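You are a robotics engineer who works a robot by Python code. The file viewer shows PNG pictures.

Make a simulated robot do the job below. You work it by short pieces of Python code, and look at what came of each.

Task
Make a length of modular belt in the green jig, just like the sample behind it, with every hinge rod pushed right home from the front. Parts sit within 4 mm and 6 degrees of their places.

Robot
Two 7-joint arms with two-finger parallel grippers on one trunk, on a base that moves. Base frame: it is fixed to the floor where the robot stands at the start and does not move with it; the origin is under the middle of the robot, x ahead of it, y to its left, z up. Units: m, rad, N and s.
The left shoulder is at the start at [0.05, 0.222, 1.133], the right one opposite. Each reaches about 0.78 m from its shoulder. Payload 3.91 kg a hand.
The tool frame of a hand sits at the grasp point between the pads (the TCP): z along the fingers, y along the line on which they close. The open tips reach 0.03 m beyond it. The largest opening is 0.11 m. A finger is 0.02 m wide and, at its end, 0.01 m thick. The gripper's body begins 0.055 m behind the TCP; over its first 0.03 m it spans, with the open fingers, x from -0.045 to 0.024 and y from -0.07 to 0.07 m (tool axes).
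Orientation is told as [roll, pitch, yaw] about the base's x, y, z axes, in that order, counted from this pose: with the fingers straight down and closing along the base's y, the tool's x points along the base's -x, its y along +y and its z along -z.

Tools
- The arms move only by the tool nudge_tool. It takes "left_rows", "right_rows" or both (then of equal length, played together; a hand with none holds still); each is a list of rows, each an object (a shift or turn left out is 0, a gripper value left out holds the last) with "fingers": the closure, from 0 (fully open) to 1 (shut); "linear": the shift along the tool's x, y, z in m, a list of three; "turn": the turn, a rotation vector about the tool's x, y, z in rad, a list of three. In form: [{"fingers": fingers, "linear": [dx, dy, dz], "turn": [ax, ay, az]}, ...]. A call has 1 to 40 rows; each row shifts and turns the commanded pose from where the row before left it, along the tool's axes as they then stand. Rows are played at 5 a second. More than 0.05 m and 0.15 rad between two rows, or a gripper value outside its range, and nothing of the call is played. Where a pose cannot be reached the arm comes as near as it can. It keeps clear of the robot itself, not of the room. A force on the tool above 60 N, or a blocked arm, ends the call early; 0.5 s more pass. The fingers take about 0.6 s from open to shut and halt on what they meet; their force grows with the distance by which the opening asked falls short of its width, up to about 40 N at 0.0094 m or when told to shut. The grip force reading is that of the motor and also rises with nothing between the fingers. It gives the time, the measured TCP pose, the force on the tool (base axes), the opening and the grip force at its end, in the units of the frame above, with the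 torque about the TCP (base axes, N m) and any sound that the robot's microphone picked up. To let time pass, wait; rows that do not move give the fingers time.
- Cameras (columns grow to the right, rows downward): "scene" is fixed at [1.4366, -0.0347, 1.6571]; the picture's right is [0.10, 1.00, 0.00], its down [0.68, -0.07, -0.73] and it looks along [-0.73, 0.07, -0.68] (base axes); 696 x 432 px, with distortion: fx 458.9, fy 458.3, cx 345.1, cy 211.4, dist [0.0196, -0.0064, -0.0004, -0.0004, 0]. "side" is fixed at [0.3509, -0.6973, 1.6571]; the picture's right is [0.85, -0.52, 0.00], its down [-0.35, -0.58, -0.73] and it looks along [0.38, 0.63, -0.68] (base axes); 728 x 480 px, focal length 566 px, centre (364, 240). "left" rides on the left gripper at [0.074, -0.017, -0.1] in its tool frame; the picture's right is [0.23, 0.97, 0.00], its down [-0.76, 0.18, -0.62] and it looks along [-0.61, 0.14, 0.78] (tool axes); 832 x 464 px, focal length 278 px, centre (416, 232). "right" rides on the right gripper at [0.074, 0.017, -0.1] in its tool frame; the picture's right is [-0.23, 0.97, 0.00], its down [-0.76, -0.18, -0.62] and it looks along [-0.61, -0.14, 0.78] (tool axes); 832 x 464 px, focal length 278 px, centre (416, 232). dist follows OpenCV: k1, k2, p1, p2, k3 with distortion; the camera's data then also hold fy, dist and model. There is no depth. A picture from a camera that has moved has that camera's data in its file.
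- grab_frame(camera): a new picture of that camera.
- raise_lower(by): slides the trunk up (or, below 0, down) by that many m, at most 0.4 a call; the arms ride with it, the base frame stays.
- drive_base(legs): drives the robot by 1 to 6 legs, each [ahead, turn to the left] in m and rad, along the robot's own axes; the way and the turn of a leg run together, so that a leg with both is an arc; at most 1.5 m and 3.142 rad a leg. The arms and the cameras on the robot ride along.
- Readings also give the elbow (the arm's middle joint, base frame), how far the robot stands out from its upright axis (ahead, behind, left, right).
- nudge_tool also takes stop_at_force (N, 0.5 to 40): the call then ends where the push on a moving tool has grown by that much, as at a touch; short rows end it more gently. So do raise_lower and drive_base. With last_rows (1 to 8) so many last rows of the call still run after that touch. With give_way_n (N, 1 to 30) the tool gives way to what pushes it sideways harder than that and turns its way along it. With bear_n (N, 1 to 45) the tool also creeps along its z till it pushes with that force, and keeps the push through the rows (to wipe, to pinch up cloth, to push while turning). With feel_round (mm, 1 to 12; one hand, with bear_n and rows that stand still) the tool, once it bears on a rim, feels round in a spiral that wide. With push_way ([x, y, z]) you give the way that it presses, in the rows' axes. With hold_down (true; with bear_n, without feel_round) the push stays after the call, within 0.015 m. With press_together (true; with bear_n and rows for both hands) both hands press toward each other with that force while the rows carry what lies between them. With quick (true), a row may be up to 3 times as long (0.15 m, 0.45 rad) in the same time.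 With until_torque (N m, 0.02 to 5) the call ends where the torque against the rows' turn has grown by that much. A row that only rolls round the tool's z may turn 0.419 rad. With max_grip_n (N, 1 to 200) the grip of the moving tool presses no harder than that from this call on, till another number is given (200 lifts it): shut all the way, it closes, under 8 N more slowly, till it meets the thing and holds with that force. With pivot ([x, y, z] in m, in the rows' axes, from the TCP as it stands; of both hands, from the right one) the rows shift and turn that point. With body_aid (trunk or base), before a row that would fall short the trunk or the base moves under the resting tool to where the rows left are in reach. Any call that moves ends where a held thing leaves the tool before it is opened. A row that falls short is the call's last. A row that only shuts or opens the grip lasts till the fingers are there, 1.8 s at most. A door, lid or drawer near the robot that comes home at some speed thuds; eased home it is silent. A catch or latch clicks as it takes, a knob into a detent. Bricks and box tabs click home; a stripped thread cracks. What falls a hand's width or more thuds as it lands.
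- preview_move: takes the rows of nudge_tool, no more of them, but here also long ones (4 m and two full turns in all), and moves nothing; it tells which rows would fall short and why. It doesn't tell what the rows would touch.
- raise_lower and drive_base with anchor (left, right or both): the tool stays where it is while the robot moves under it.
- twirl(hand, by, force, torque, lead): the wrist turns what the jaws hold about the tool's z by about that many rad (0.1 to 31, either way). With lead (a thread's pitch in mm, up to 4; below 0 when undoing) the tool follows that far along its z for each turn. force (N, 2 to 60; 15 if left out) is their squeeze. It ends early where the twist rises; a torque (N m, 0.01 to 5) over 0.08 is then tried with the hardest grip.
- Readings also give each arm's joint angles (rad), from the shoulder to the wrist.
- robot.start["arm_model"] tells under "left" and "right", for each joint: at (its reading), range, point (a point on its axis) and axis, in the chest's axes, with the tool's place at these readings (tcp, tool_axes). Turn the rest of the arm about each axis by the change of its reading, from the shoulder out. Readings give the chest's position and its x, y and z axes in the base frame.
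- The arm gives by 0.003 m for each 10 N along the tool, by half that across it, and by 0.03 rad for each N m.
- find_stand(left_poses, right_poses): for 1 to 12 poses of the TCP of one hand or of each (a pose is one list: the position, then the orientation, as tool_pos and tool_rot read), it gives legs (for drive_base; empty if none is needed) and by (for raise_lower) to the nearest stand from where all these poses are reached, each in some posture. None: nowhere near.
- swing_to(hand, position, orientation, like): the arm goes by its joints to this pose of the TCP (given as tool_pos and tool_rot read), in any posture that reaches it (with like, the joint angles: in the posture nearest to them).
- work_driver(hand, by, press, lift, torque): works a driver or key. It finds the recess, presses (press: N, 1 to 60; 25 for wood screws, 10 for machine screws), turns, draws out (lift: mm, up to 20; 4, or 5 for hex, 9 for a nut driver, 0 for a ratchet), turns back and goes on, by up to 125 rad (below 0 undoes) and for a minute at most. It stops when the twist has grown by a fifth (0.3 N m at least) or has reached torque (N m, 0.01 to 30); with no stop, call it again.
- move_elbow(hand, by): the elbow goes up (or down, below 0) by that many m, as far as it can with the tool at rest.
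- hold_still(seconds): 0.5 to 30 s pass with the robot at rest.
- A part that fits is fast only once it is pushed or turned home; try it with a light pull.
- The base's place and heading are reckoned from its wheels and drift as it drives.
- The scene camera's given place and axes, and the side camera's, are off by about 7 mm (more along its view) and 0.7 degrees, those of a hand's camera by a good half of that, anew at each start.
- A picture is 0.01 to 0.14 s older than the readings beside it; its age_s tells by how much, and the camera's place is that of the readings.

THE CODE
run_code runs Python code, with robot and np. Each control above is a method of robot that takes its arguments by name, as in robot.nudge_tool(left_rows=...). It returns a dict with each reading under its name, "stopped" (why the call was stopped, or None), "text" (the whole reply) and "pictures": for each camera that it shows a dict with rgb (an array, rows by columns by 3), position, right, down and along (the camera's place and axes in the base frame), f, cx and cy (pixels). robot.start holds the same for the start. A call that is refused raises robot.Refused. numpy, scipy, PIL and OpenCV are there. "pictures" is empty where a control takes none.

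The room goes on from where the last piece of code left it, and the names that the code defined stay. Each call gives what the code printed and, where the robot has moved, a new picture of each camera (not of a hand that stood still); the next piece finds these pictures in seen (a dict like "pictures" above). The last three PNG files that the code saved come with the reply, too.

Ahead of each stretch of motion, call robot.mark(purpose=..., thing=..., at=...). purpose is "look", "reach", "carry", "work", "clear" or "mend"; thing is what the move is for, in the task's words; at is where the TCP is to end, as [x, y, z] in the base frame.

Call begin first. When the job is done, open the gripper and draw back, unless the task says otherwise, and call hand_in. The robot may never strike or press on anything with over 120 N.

Request:
begin()

```text
The code runs in /workdir/runs/start0.
time_s: 0.0
left_tool_pos: [0.3, 0.1631, 1.1845]
left_tool_rot: [-0.003, 0.0, 0.002]
left_wrist_force: [0.2, -0.4, -0.4]
left_ft_torque: [-0.02, 0.01, 0.02]
left_opening: 0.1102
left_grasp_force: 0.1
left_joint angles: [2.197, 0.796, -1.401, 1.988, 2.258, -1.911, 1.358]
left_elbow: [0.2277, 0.4232, 1.2649]
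right_tool_pos: [0.3783, -0.1404, 1.1831]
right_tool_rot: [0.0, -0.002, -0.001]
right_wrist_force: [-0.2, 0.1, -0.1]
right_ft_torque: [-0.01, -0.01, 0.03]
right_opening: 0.1099
right_grasp_force: 0.2
right_joint angles: [1.997, 0.616, -1.297, 1.709, -1.114, 2.011, -1.895]
right_elbow: [0.2783, -0.3818, 1.2433]
trunk travel left (down, up): [-0.375, 0.107]
robot x, y, heading: [-0.0026, 0.0001, -0.003]
stands out: [0.423, 0.293, 0.484, 0.446]
chest position: [0.0008, -0.0003, 1.1339]
chest axes: [[1.0, 0.0, 0.0], [0.0, 1.0, 0.0], [0.0, 0.0, 1.0]]
at 0 s; pictures: scene, right, left, side
```

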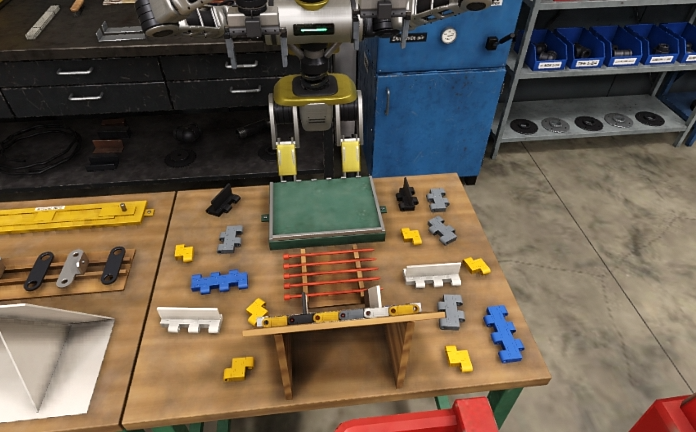

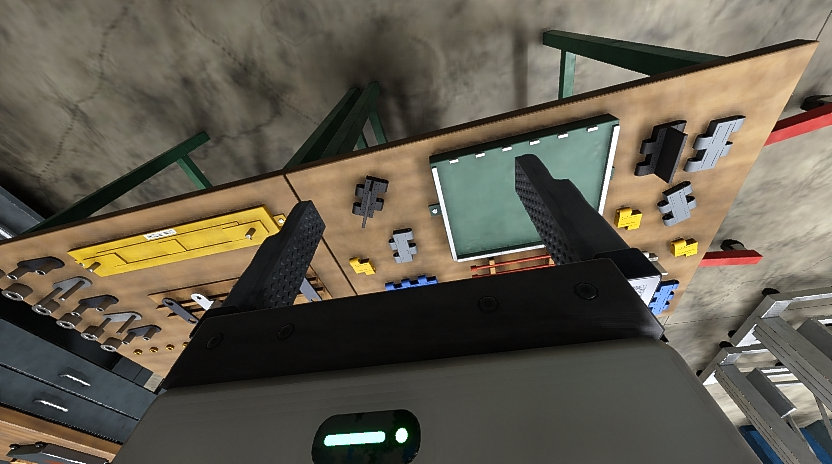

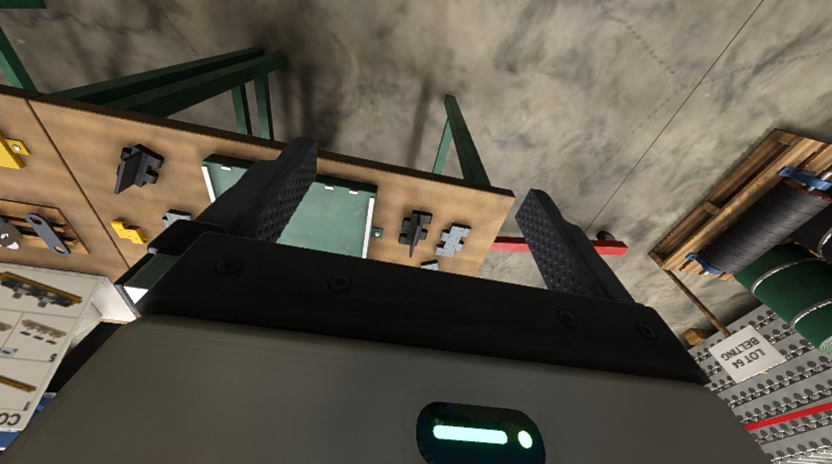

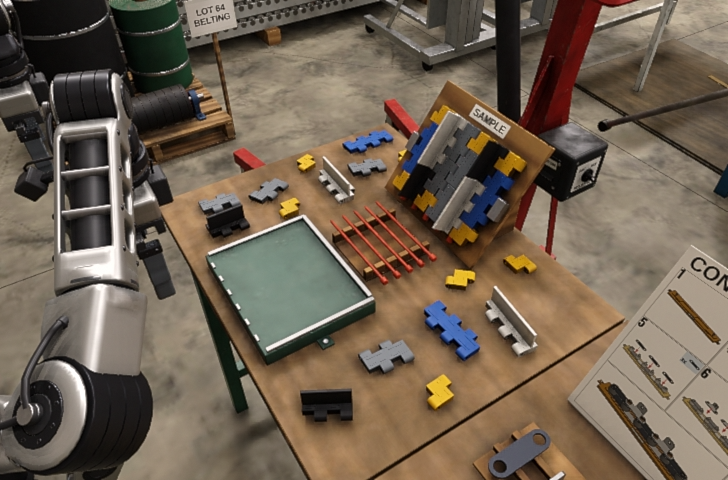

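```python
import cv2, os, json
from PIL import Image
print(os.getcwd())
print(robot.start.keys())
P=robot.start['pictures']
for k,v in P.items():
    print(k,{kk:(vv if kk!='rgb' else vv.shape) for kk,vv in v.items()})
    Image.fromarray(v['rgb']).save(f'{k}0.png')
def crop(img,x0,y0,x1,y1,s,name):
    c=img[y0:y1,x0:x1]
    c=cv2.resize(c,None,fx=s,fy=s,interpolation=cv2.INTER_CUBIC)
    Image.fromarray(c).save(name)
crop(P['side']['rgb'],370,70,570,270,5,'a.png')
crop(P['scene']['rgb'],140,160,560,410,3,'b.png')
crop(P['side']['rgb'],180,110,570,440,3,'c.png')
print(robot.start['arm_model'])
```

```text
/workdir/runs/start0
dict_keys(['stopped', 'text', 'time_s', 'left_tool_pos', 'left_tool_rot', 'left_wrist_force', 'left_ft_torque', 'left_opening', 'left_grasp_force', 'left_joint angles', 'left_elbow', 'right_tool_pos', 'right_tool_rot', 'right_wrist_force', 'right_ft_torque', 'right_opening', 'right_grasp_force', 'right_joint angles', 'right_elbow', 'trunk travel left (down, up)', 'robot x, y, heading', 'stands out', 'chest position', 'chest axes', 'pictures', 'arm_model'])
scene {'position': array([ 1.4366, -0.0347,  1.6571]), 'right': array([0.0968, 0.9953, 0.    ]), 'down': array([ 0.6769, -0.0658, -0.7331]), 'along': array([-0.7296,  0.071 , -0.6801]), 'f': 458.9, 'cx': 345.1, 'cy': 211.4, 'fy': 458.3, 'dist': array([ 0.0196, -0.0064, -0.0004, -0.0004,  0.    ]), 'model': 'radial', 'age_s': 0.055, 'rgb': (432, 696, 3)}
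right {'position': array([ 0.3052, -0.1239,  1.2824]), 'right': array([0.2285, 0.9736, 0.001 ]), 'down': array([ 0.762 , -0.1794,  0.6222]), 'along': array([ 0.6059, -0.1414, -0.7829]), 'f': 277.8, 'cx': 416.0, 'cy': 232.0, 'age_s': 0.037, 'rgb': (464, 832, 3)}
left {'position': array([0.2266, 0.1465, 1.2852]), 'right': array([-2.288e-01,  9.734e-01, -7.000e-04]), 'down': array([0.7604, 0.1792, 0.6243]), 'along': array([ 0.6078,  0.1423, -0.7812]), 'f': 277.8, 'cx': 416.0, 'cy': 232.0, 'age_s': 0.051, 'rgb': (464, 832, 3)}
side {'position': array([ 0.3509, -0.6973,  1.6571]), 'right': array([ 0.8532, -0.5215,  0.    ]), 'down': array([-0.355 , -0.5808, -0.7326]), 'along': array([ 0.3821,  0.6251, -0.6807]), 'f': 566.2, 'cx': 364.0, 'cy': 240.0, 'age_s': 0.024, 'rgb': (480, 728, 3)}
{'left': {'at': [2.19789, 0.79552, -1.40237, 1.9881, 2.25881, -1.91131, 1.35717], 'range': [[-1.15192, 2.96706], [-0.40143, 2.56563], [-2.56563, 2.56563], [0.03491, 2.51327], [-2.86234, 2.86234], [-2.00713, 2.00713], [-3.00197, 3.00197]], 'point': [[0.05, 0.1578, 0.0], [0.05, 0.2222, 0.0], [0.1006, 0.286, 0.0367], [0.2281, 0.421, 0.1332], [0.2609, 0.3436, 0.1761], [0.3003, 0.1634, 0.2418], [0.3003, 0.1633, 0.1868]], 'axis': [[0.0, -1.0, 0.0], [-0.5868, 0.0, 0.8097], [-0.5667, -0.7142, -0.4107], [0.6755, -0.1174, -0.728], [-0.2015, 0.9203, -0.3354], [-0.9769, -0.2138, 0.0002], [-0.0001, 0.0015, 1.0]], 'slides': [False, False, False, False, False, False, False], 'tcp': [0.3003, 0.1631, 0.0518], 'tool_axes': [[-1.0, -0.0018, -0.0001], [-0.0018, 1.0, -0.0015], [0.0001, -0.0015, -1.0]]}, 'right': {'at': [1.99683, 0.61645, -1.2973, 1.70868, -1.11422, 2.00992, -1.8963], 'range': [[-1.15192, 2.96706], [-0.40143, 2.56563], [-2.56563, 2.56563], [0.03491, 2.51327], [-2.86234, 2.86234], [-2.00713, 2.00713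], [-3.00197, 3.00197]], 'point': [[0.05, -0.1578, 0.0], [0.05, -0.2222, 0.0], [0.1163, -0.2739, 0.0301], [0.279, -0.3786, 0.1099], [0.3215, -0.3088, 0.157], [0.3782, -0.1409, 0.2403], [0.3782, -0.1409, 0.1853]], 'axis': [[0.0, -1.0, 0.0], [0.4133, 0.0, -0.9106], [0.743, -0.5782, 0.3372], [-0.5401, -0.2204, 0.8122], [0.2894, 0.8576, 0.4252], [-0.9474, 0.32, -0.0005], [0.0005, -0.0001, -1.0]], 'slides': [False, False, False, False, False, False, False], 'tcp': [0.3783, -0.1409, 0.0503], 'tool_axes': [[-1.0, 0.0003, -0.0005], [0.0003, 1.0, -0.0001], [0.0005, -0.0001, -1.0]]}}
at 0 s; pictures: a.png, b.png, c.png
```

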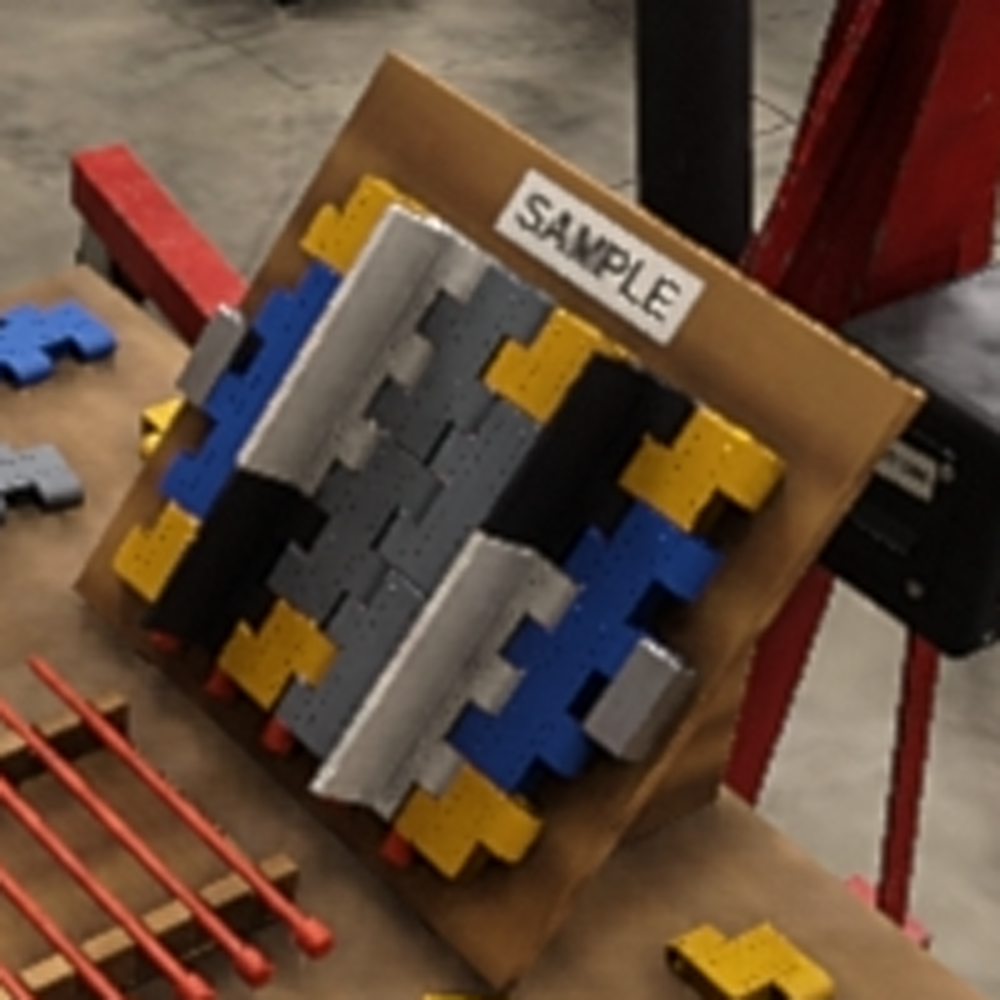

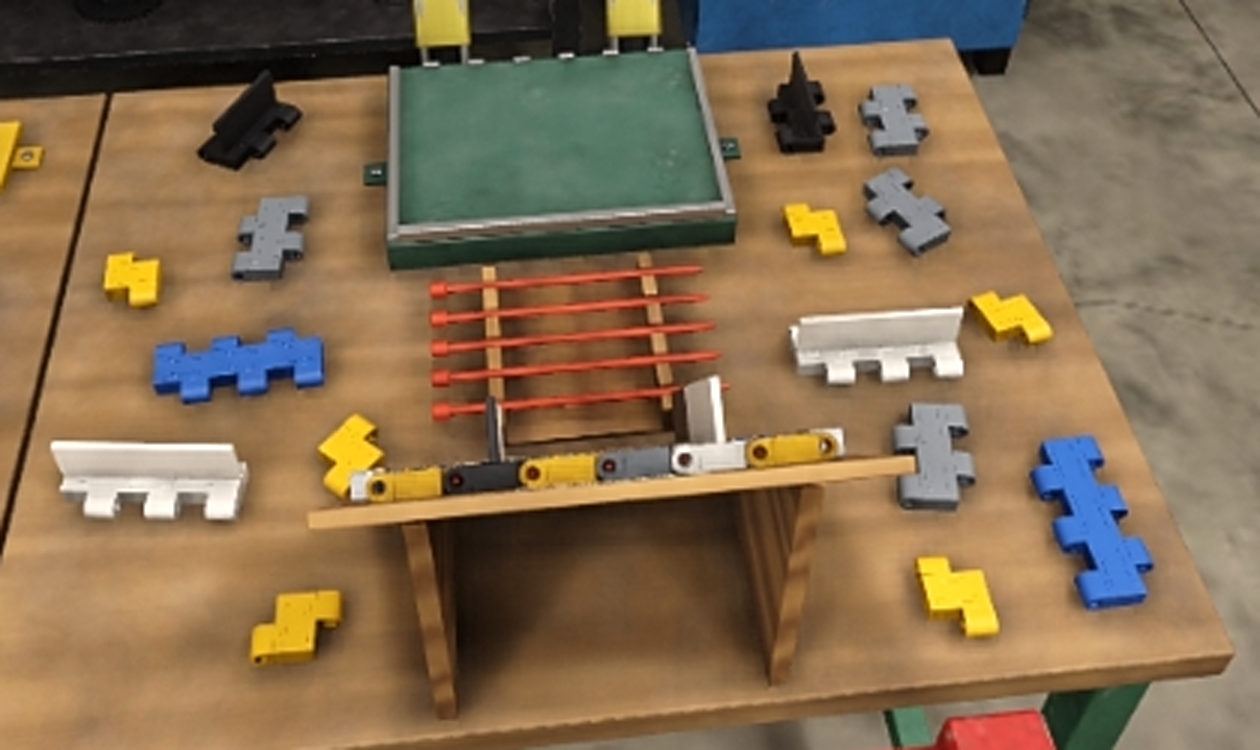

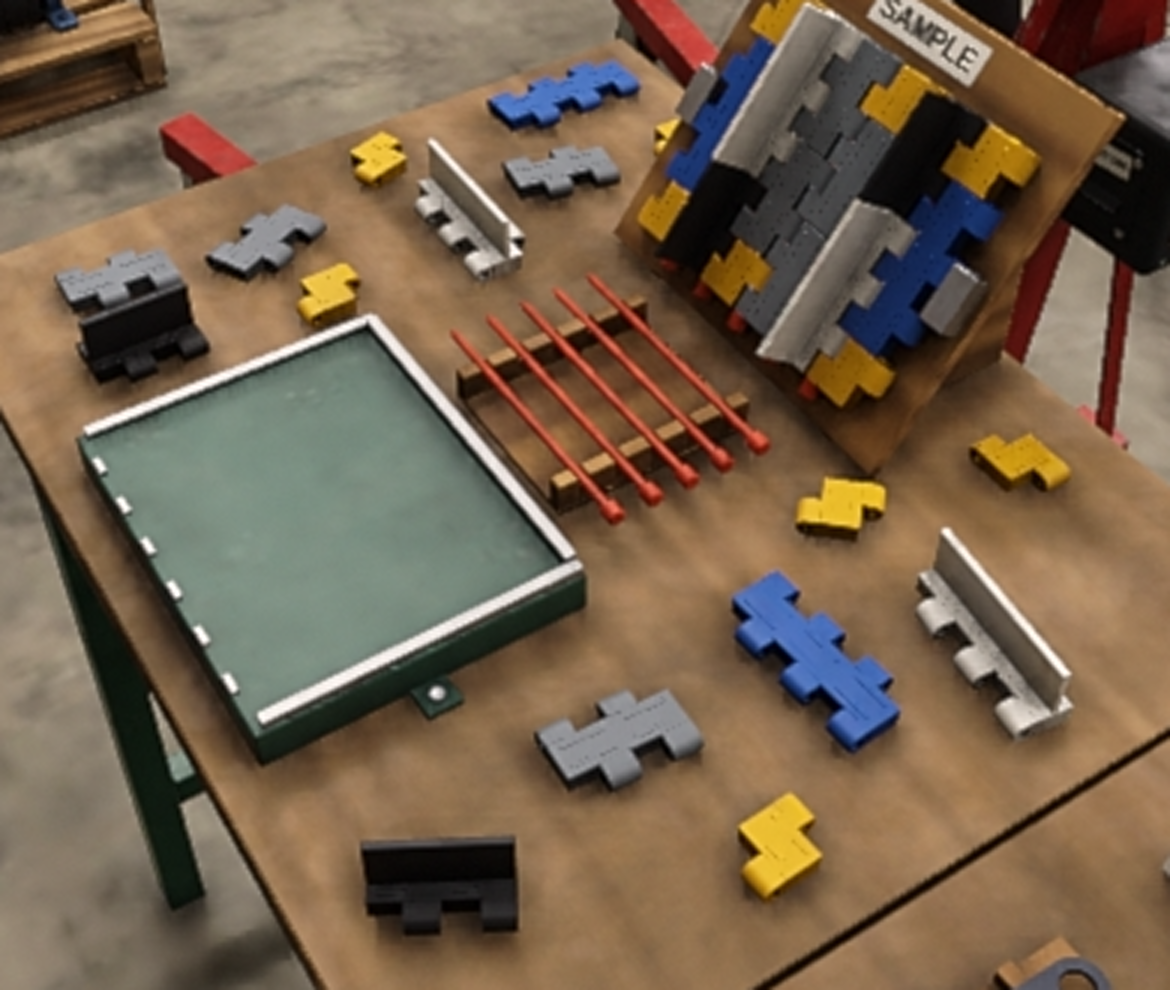

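```python
from scipy.spatial.transform import Rotation as Rot
from scipy.optimize import least_squares
np.set_printoptions(precision=4,suppress=True,linewidth=160)
def camR(c): 
    return np.array([c['right'],c['down'],c['along']])
def proj(c,X):
    X=np.asarray(X,float)
    p=(X-c['position'])@camR(c).T
    x=p[...,0]/p[...,2]; y=p[...,1]/p[...,2]
    if 'dist' in c:
        k1,k2,p1,p2,k3=c['dist']; r2=x*x+y*y
        d=1+k1*r2+k2*r2*r2+k3*r2**3
        x,y=x*d+2*p1*x*y+p2*(r2+2*x*x), y*d+p1*(r2+2*y*y)+2*p2*x*y
    return np.stack([c['f']*x+c['cx'],c.get('fy',c['f'])*y+c['cy']],-1)
def ray(c,uv):
    u,v=uv
    x=(u-c['cx'])/c['f']; y=(v-c['cy'])/c.get('fy',c['f'])
    if 'dist' in c:
        k1,k2,p1,p2,k3=c['dist']; x0,y0=x,y
        for i in range(8):
            r2=x*x+y*y; d=1+k1*r2+k2*r2*r2+k3*r2**3
            x,y=(x0-2*p1*x*y-p2*(r2+2*x*x))/d,(y0-p1*(r2+2*y*y)-2*p2*x*y)/d
    d=np.array([x,y,1.])@camR(c)
    return d/np.linalg.norm(d)
def onz(c,uv,z):
    d=ray(c,uv); return c['position']+d*(z-c['position'][2])/d[2]
def tri(obs):
    A=np.zeros((3,3));b=np.zeros(3)
    for c,uv in obs:
        d=ray(c,uv);M=np.eye(3)-np.outer(d,d);A+=M;b+=M@c['position']
    X=np.linalg.solve(A,b)
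    return X,[np.round(proj(c,X)-uv,1) for c,uv in obs]
def gridcrop(img,x0,y0,x1,y1,s,name,step=10):
    c=cv2.resize(img[y0:y1,x0:x1],None,fx=s,fy=s,interpolation=cv2.INTER_CUBIC).copy()
    for x in range((x0//step+1)*step,x1,step):
        X=int((x-x0+.5)*s); cv2.line(c,(X,0),(X,8),(0,255,255),1); cv2.putText(c,str(x),(X-12,20),0,.35,(0,255,255),1)
    for y in range((y0//step+1)*step,y1,step):
        Y=int((y-y0+.5)*s); cv2.line(c,(0,Y),(8,Y),(0,255,255),1); cv2.putText(c,str(y),(10,Y+4),0,.35,(0,255,255),1)
    Image.fromarray(c).save(name)
S,D,Rc,Lc=P['scene'],P['side'],P['right'],P['left']
print(tri([(S,(457.5,173)),(Lc,(513,192)),(Rc,(817,41))]))
print(tri([(S,(550.5,378)),(D,(388,124))]))
print(tri([(S,(384.5,230)),(D,(304,215.5))]))
print(tri([(S,(269.5,238)),(D,(374,297.5)),(Rc,(456,261))]))
crop(P['right']['rgb'],330,90,760,320,3,'a.png')
crop(P['left']['rgb'],90,130,530,290,3,'b.png')
crop(P['scene']['rgb'],255,165,400,310,8,'c.png')
```

```text
(array([0.4452, 0.3785, 0.8473]), [array([-1.3,  1.6]), array([-0.7,  4.1]), array([ 7.1, -8.2])])
(array([1.0735, 0.3682, 0.8765]), [array([-0.8,  0.9]), array([-0.6, -0.6])])
(array([0.7059, 0.1249, 0.9055]), [array([-1.1,  1.3]), array([-1.4, -1.3])])
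(array([ 0.7023, -0.1367,  0.8982]), [array([-0.3,  2.4]), array([-5.8,  2.2]), array([-0.2,  4.7])])
at 0 s; pictures: a.png, b.png, c.png
```

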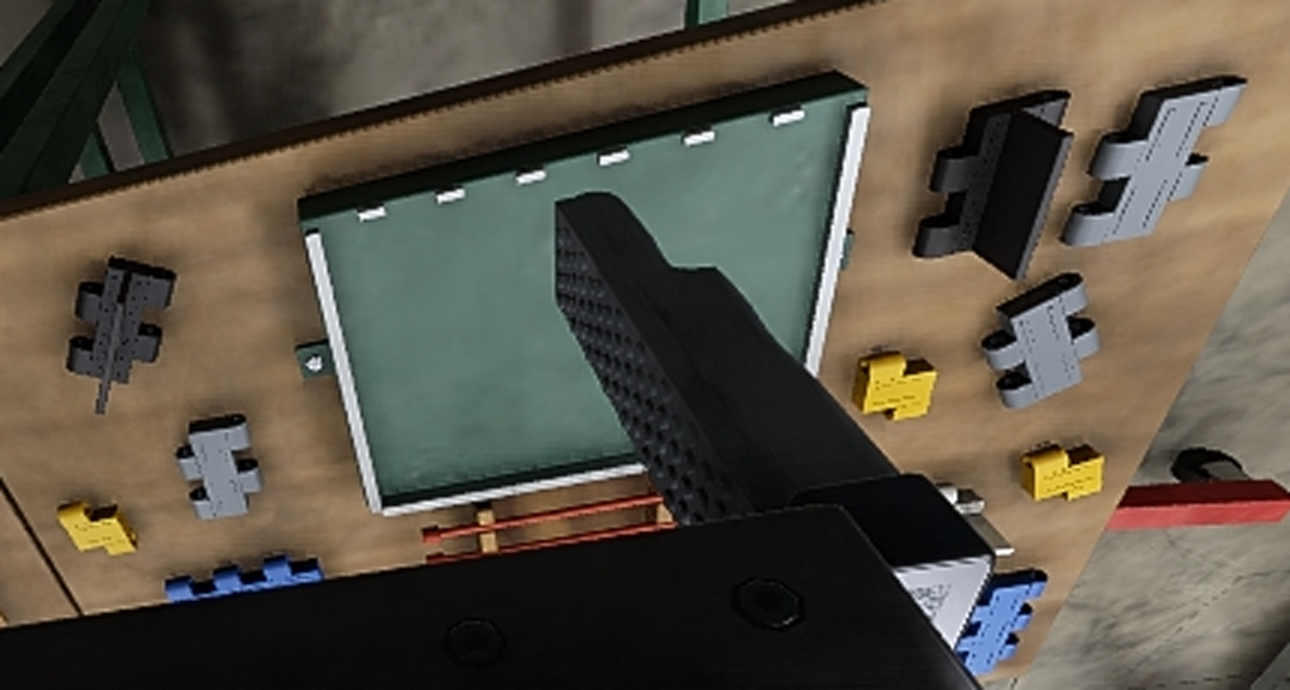

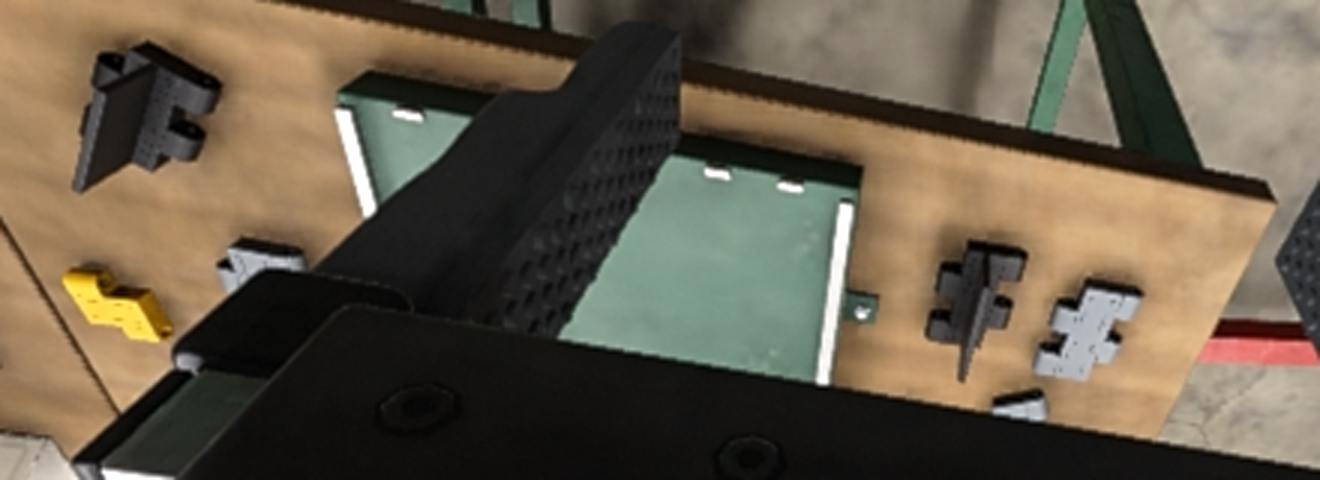

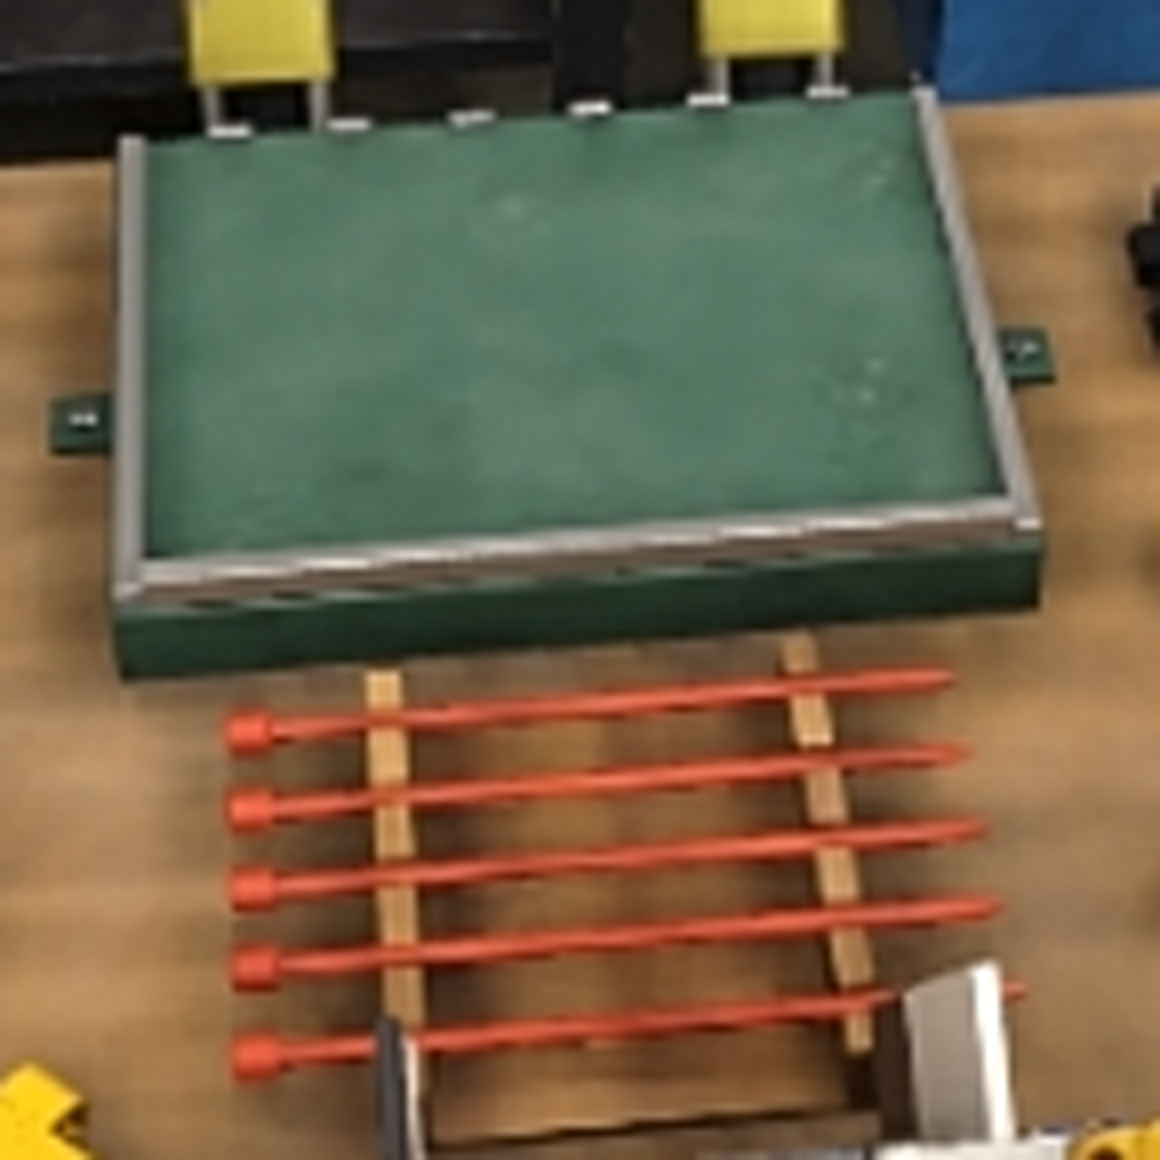

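```python
def ortho(c,z,xr,yr,res=0.001,grid=0.05,interp=cv2.INTER_CUBIC):
    # picture: up = +x, left = +y
    xs=np.arange(xr[1],xr[0],-res); ys=np.arange(yr[1],yr[0],-res)
    X,Y=np.meshgrid(xs,ys,indexing='ij')
    uv=proj(c,np.stack([X,Y,np.full_like(X,z)],-1)).astype(np.float32)
    im=cv2.remap(c['rgb'],uv[...,0],uv[...,1],interp).copy()
    if grid:
        for x in np.arange(np.ceil(xr[0]/grid)*grid,xr[1],grid):
            r=int(round((xr[1]-x)/res)); cv2.line(im,(0,r),(10,r),(0,255,255),1); cv2.putText(im,f'{x:.2f}',(12,r+4),0,.4,(0,255,255),1)
            for y in np.arange(np.ceil(yr[0]/grid)*grid,yr[1],grid):
                q=int(round((yr[1]-y)/res)); cv2.drawMarker(im,(q,r),(0,255,255),cv2.MARKER_CROSS,5,1)
        for y in np.arange(np.ceil(yr[0]/grid)*grid,yr[1],grid):
            q=int(round((yr[1]-y)/res)); cv2.line(im,(q,0),(q,10),(0,255,255),1); cv2.putText(im,f'{y:.2f}',(q-15,22),0,.4,(0,255,255),1)
    return im
def save(im,n): Image.fromarray(im).save(n)
save(ortho(S,0.88,(0.42,1.1),(-0.42,0.42),0.0006),'a.png')
save(ortho(D,0.88,(0.42,1.1),(-0.42,0.42),0.0006),'b.png')
save(ortho(Rc,0.88,(0.42,1.1),(-0.42,0.42),0.0006),'c.png')
g=robot.grab_frame(camera='side')
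print(g.keys(), np.abs(g['pictures']['side']['rgb'].astype(int)-D['rgb']).mean())
```

```text
dict_keys(['stopped', 'text', 'taken', 'pictures']) 0.7997796474358975
at 0 s; pictures: a.png, b.png, c.png
```

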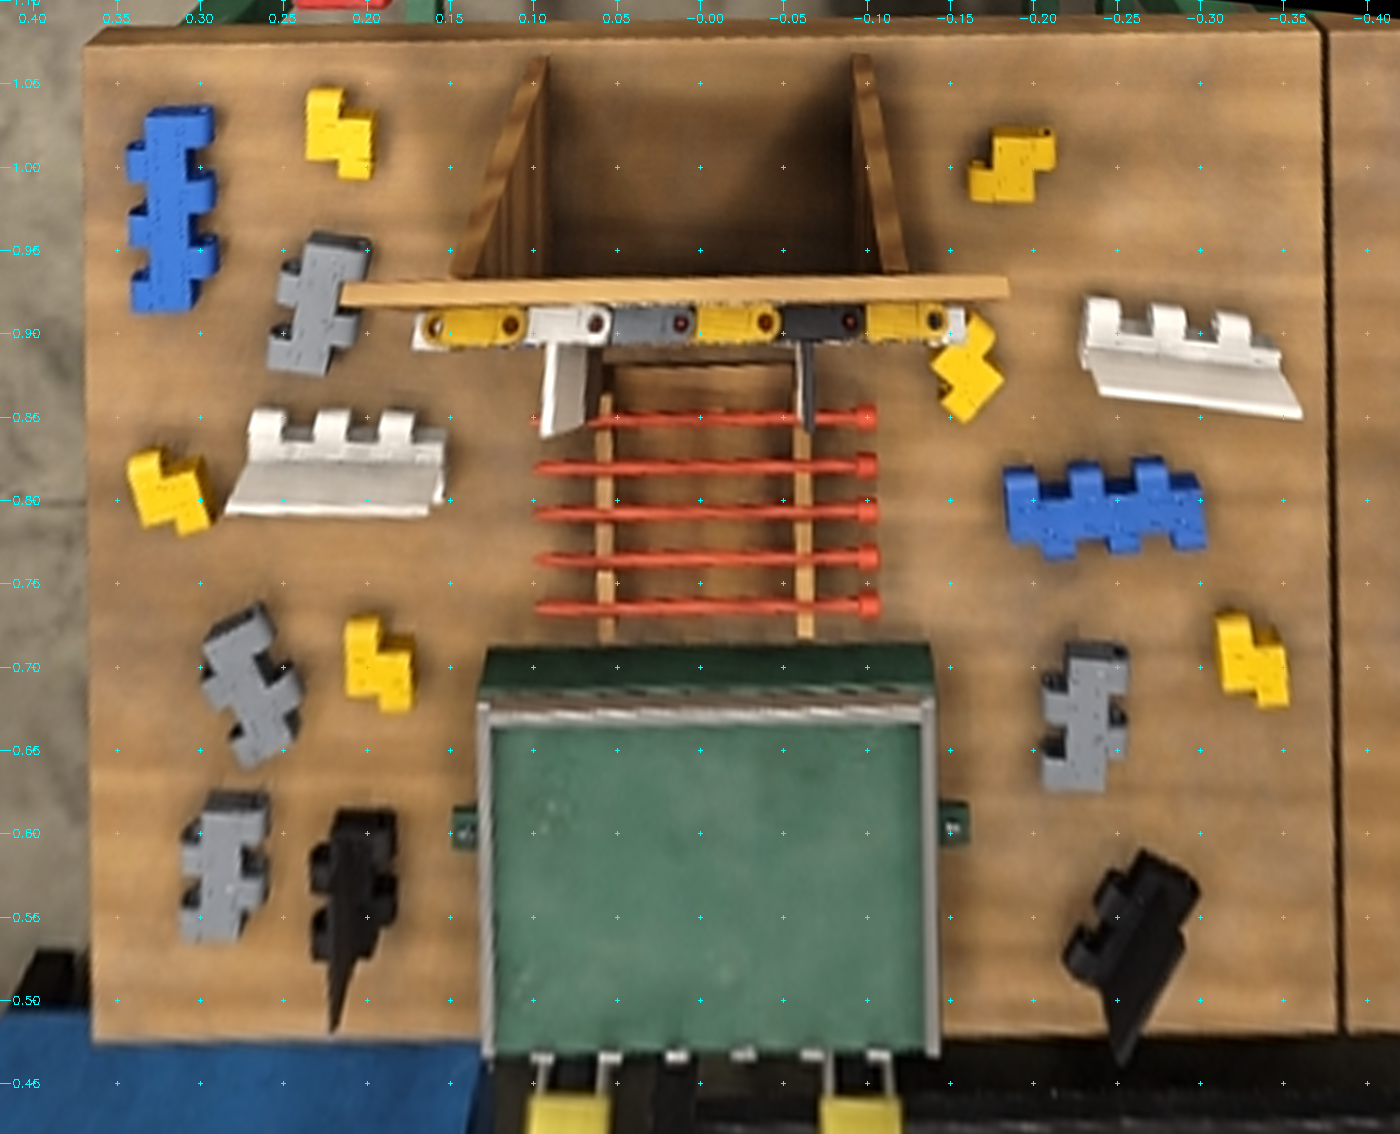

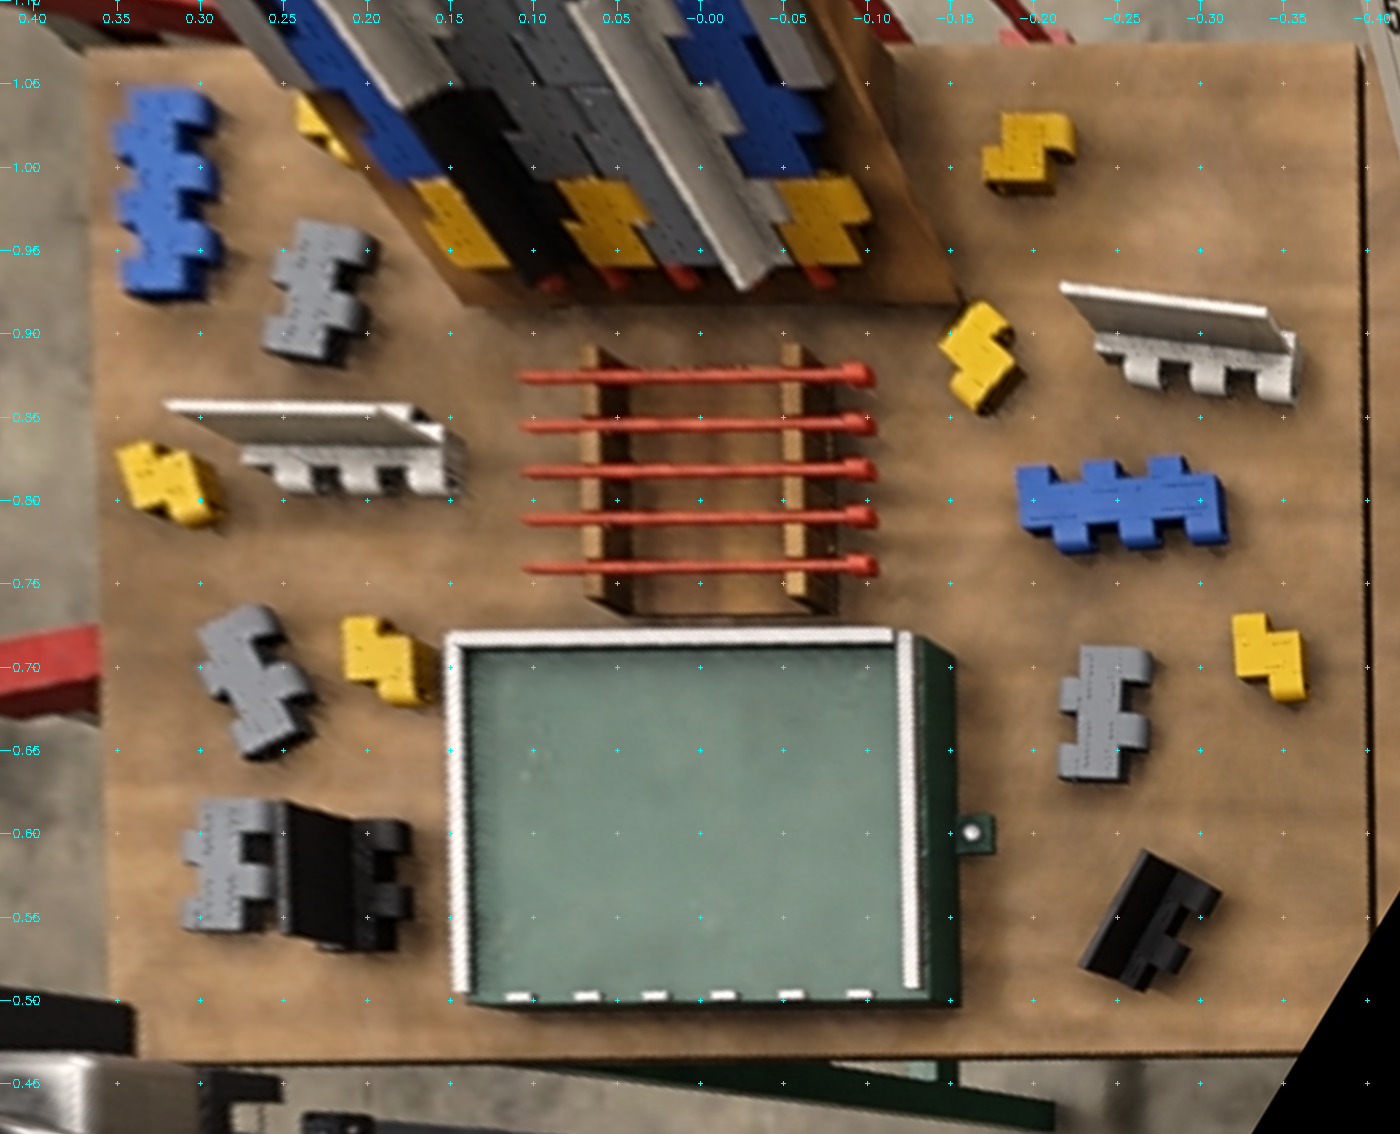

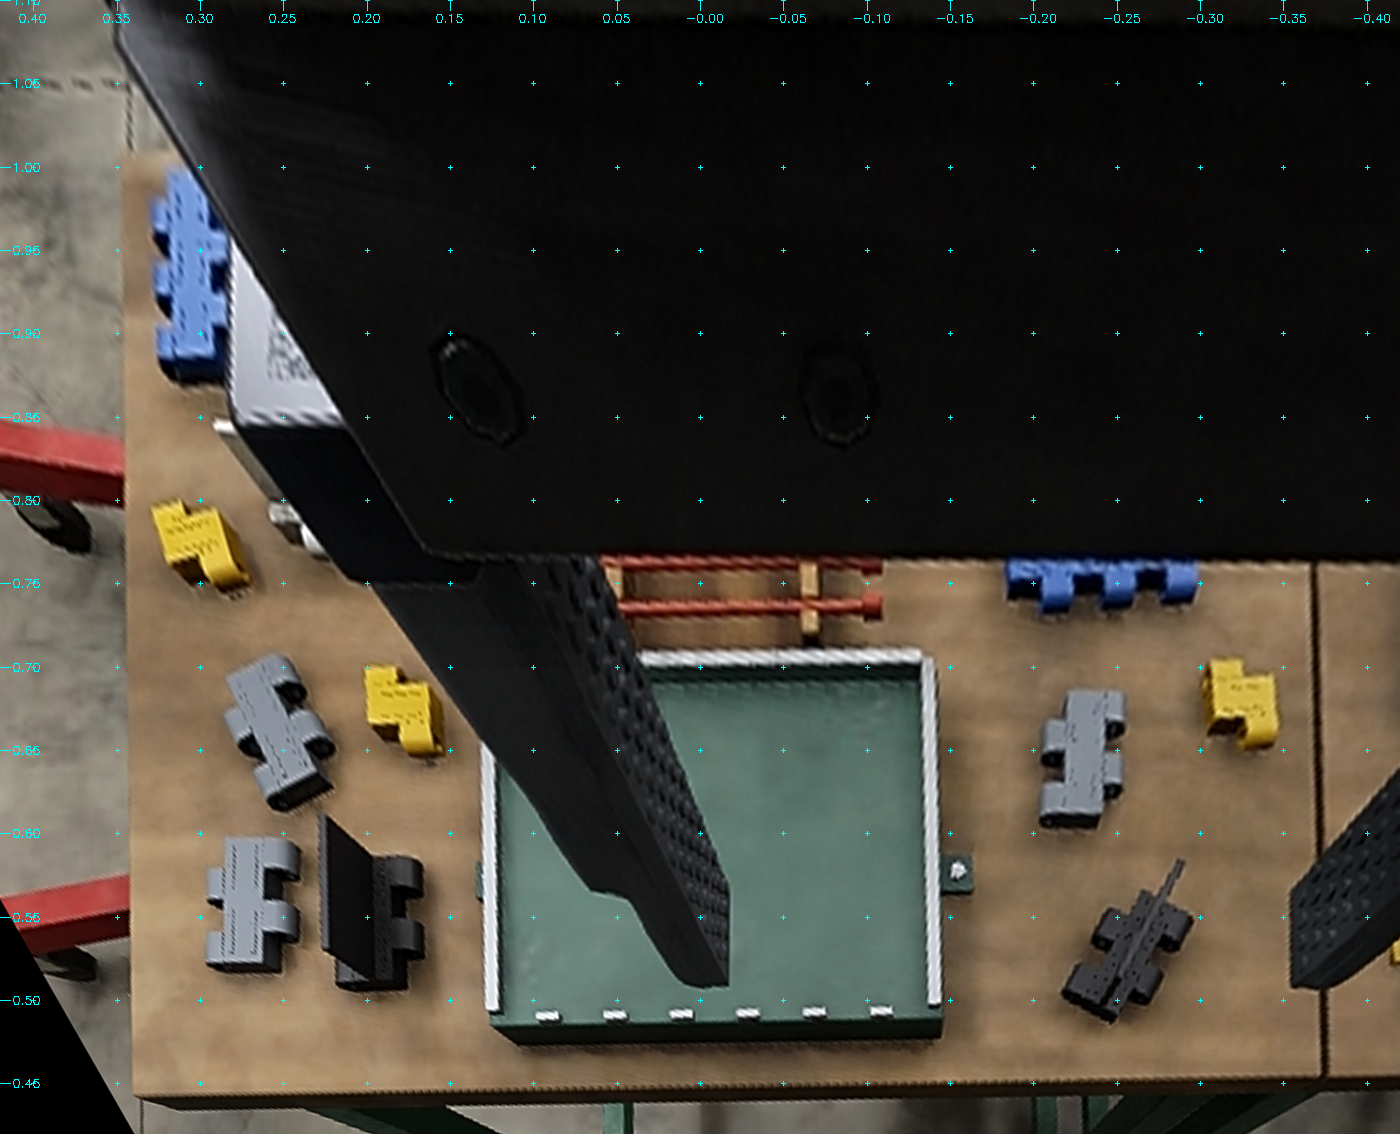

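```python
def fs(**k):
    try:
        r=robot.find_stand(**k); print(k,'->',r['text'])
    except Exception as e: print(k,'ERR',e)
fs(left_poses=[[1.02,0.21,0.90,0,0,0]])
fs(left_poses=[[1.02,0.21,0.90,0,-0.5,0]])
fs(left_poses=[[1.02,0.21,0.90,0,-0.8,0]])
fs(right_poses=[[1.0,-0.19,0.90,0,0,0]])
fs(right_poses=[[1.0,-0.19,0.90,0,-0.5,0]])
for x in (0.8,0.85,0.9,0.93,0.96):
    fs(right_poses=[[x,-0.22,0.90,0,0,0]])
crop(S['rgb'],220,0,420,200,5,'a.png')
```

```text
{'left_poses': [[1.02, 0.21, 0.9, 0, 0, 0]]} -> legs: [[0.0, 0.845], [0.9031, 0.0], [0.0, -2.416]]
by: 0.0
{'left_poses': [[1.02, 0.21, 0.9, 0, -0.5, 0]]} -> legs: [[0.3, 0.0], [0.0, -0.524]]
by: -0.2
{'left_poses': [[1.02, 0.21, 0.9, 0, -0.8, 0]]} -> legs: [[0.3, 0.0], [0.0, -0.262]]
by: -0.1
{'right_poses': [[1.0, -0.19, 0.9, 0, 0, 0]]} -> legs: [[0.0, -0.244], [0.3092, 0.0], [0.0, 1.815]]
by: -0.2
{'right_poses': [[1.0, -0.19, 0.9, 0, -0.5, 0]]} -> legs: [[0.3, 0.0], [0.0, 0.524]]
by: -0.2
{'right_poses': [[0.8, -0.22, 0.9, 0, 0, 0]]} -> legs: [[0.3, 0.0]]
by: 0.0
{'right_poses': [[0.85, -0.22, 0.9, 0, 0, 0]]} -> legs: [[0.3, 0.0], [0.0, 0.262]]
by: 0.0
{'right_poses': [[0.9, -0.22, 0.9, 0, 0, 0]]} -> legs: [[0.0, -0.244], [0.3092, 0.0], [0.0, 0.768]]
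by: -0.2
{'right_poses': [[0.93, -0.22, 0.9, 0, 0, 0]]} -> legs: [[0.0, -0.588], [0.2704, 0.0], [0.0, 1.635]]
by: 0.0
{'right_poses': [[0.96, -0.22, 0.9, 0, 0, 0]]} -> legs: [[0.0, -0.588], [0.2704, 0.0], [0.0, 1.635]]
by: 0.0
at 0 s; pictures: scene, side, a.png
```

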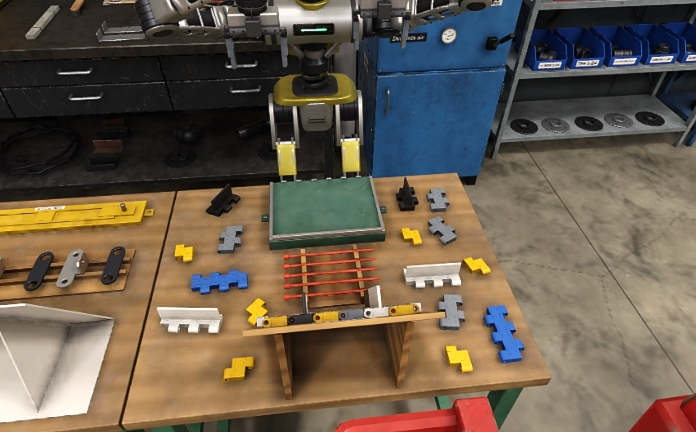

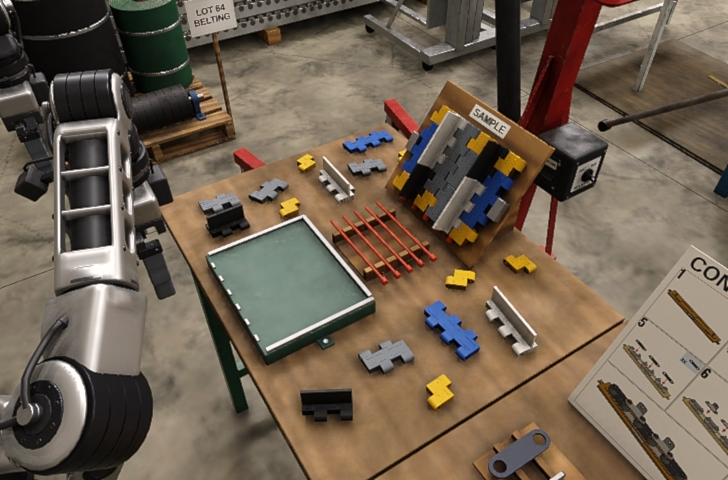

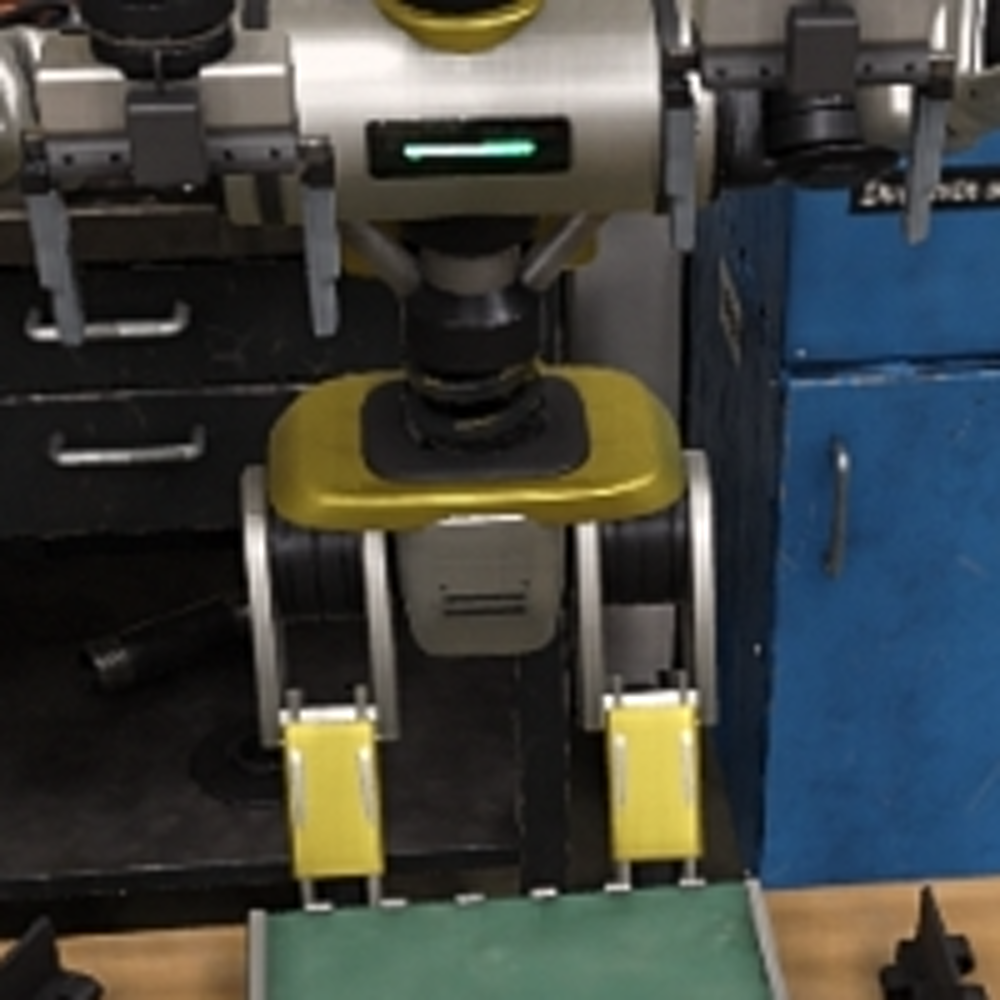

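```python
R0=np.diag([-1.,1,-1])
def RT(rpy): return Rot.from_euler('xyz',rpy).as_matrix()@R0
def rpy_of(R): return Rot.from_matrix(R@R0.T).as_euler('xyz')
def Rz(a): return Rot.from_euler('z',a).as_matrix()
def Ry(a): return Rot.from_euler('y',a).as_matrix()
def Rx(a): return Rot.from_euler('x',a).as_matrix()
AM=robot.start['arm_model']
def fk(h,q,full=False):
    m=AM[h]; R=np.eye(3); t=np.zeros(3); pts=[]
    for i in range(7):
        p=np.array(m['point'][i]); a=np.array(m['axis'][i]); a=a/np.linalg.norm(a)
        pts.append(R@p+t)
        Ri=Rot.from_rotvec(a*(q[i]-m['at'][i])).as_matrix()
        t=R@(p-Ri@p)+t; R=R@Ri
    Ta=np.array(m['tool_axes']).T
    u,s,vt=np.linalg.svd(Ta); Ta=u@vt
    if full: return R@np.array(m['tcp'])+t,R@Ta,np.array(pts)
    return R@np.array(m['tcp'])+t,R@Ta
last=robot.start
def meas(h,r=None):
    r=r or last
    return np.array(r[h+'_tool_pos']),RT(r[h+'_tool_rot'])
def torows(p,R,poses):
    rows=[]
    for ps in poses:
        p1,R1=ps[0],ps[1]
        row={'linear':[float(v) for v in R.T@(np.array(p1)-p)],'turn':[float(v) for v in Rot.from_matrix(R.T@R1).as_rotvec()]}
        if len(ps)>2 and ps[2] is not None: row['fingers']=float(ps[2])
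        rows.append(row); p,R=np.array(p1,float),R1
    return rows
def prev(h,poses,off=(0,0,0)):
    p,R=meas(h)
    rows=torows(p,R,[(np.array(a)-np.array(off),b) for a,b in poses])
    try:
        r=robot.preview_move(**{h+'_rows':rows}); return r['text']
    except Exception as e: return 'ERR '+str(e)
for x in (0.58,0.6,0.62,0.64):
    print(x,prev('right',[([x,-0.22,0.90],RT([0,0,0]))]))
for yaw in (0,1.57,-1.57):
  for x in (0.26,0.22,0.18):
    print(yaw,x,prev('right',[([0.35,-0.1,0.95],RT([0,0,yaw])),([x,-0.02,0.93],RT([0,0,yaw]))]))
```

```text
0.58 every row is in reach
0.6 every row is in reach
0.62 every row is in reach
0.64 right hand would fall short: row 1 (row 1: joint 7 at its end (1 is at the shoulder); short by 0.007 m and 0.0 rad; no clear posture reaches the last pose from here; it does with the base 0.1 m ahead and 0.0 to the left; it does with the tool turned by [0.0, -0.262, 0.0] rad about the base axes; with body_aid the robot looks for a place from which the rows are in reach)
0 0.26 every row is in reach
0 0.22 every row is in reach
0 0.18 every row is in reach
1.57 0.26 right hand would fall short: row 1, 2 (row 1: joint 7 at its end (1 is at the shoulder); short by 0.039 m and 0.262 rad; another posture of the arm reaches the last pose; with body_aid the robot looks for a place from which the rows are in reach)
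1.57 0.22 right hand would fall short: row 1, 2 (row 1: joint 7 at its end (1 is at the shoulder); short by 0.039 m and 0.262 rad; another posture of the arm reaches the last pose; with body_aid the robot looks for a place from which the rows are in reach)
1.57 0.18 right hand would fall short: row 1, 2 (row 1: joint 7 at its end (1 is at the shoulder); short by 0.039 m and 0.262 rad; another posture of the arm reaches the last pose; with body_aid the robot looks for a place from which the rows are in reach)
-1.57 0.26 every row is in reach
-1.57 0.22 every row is in reach
-1.57 0.18 every row is in reach
at 0 s; pictures: scene, side
```

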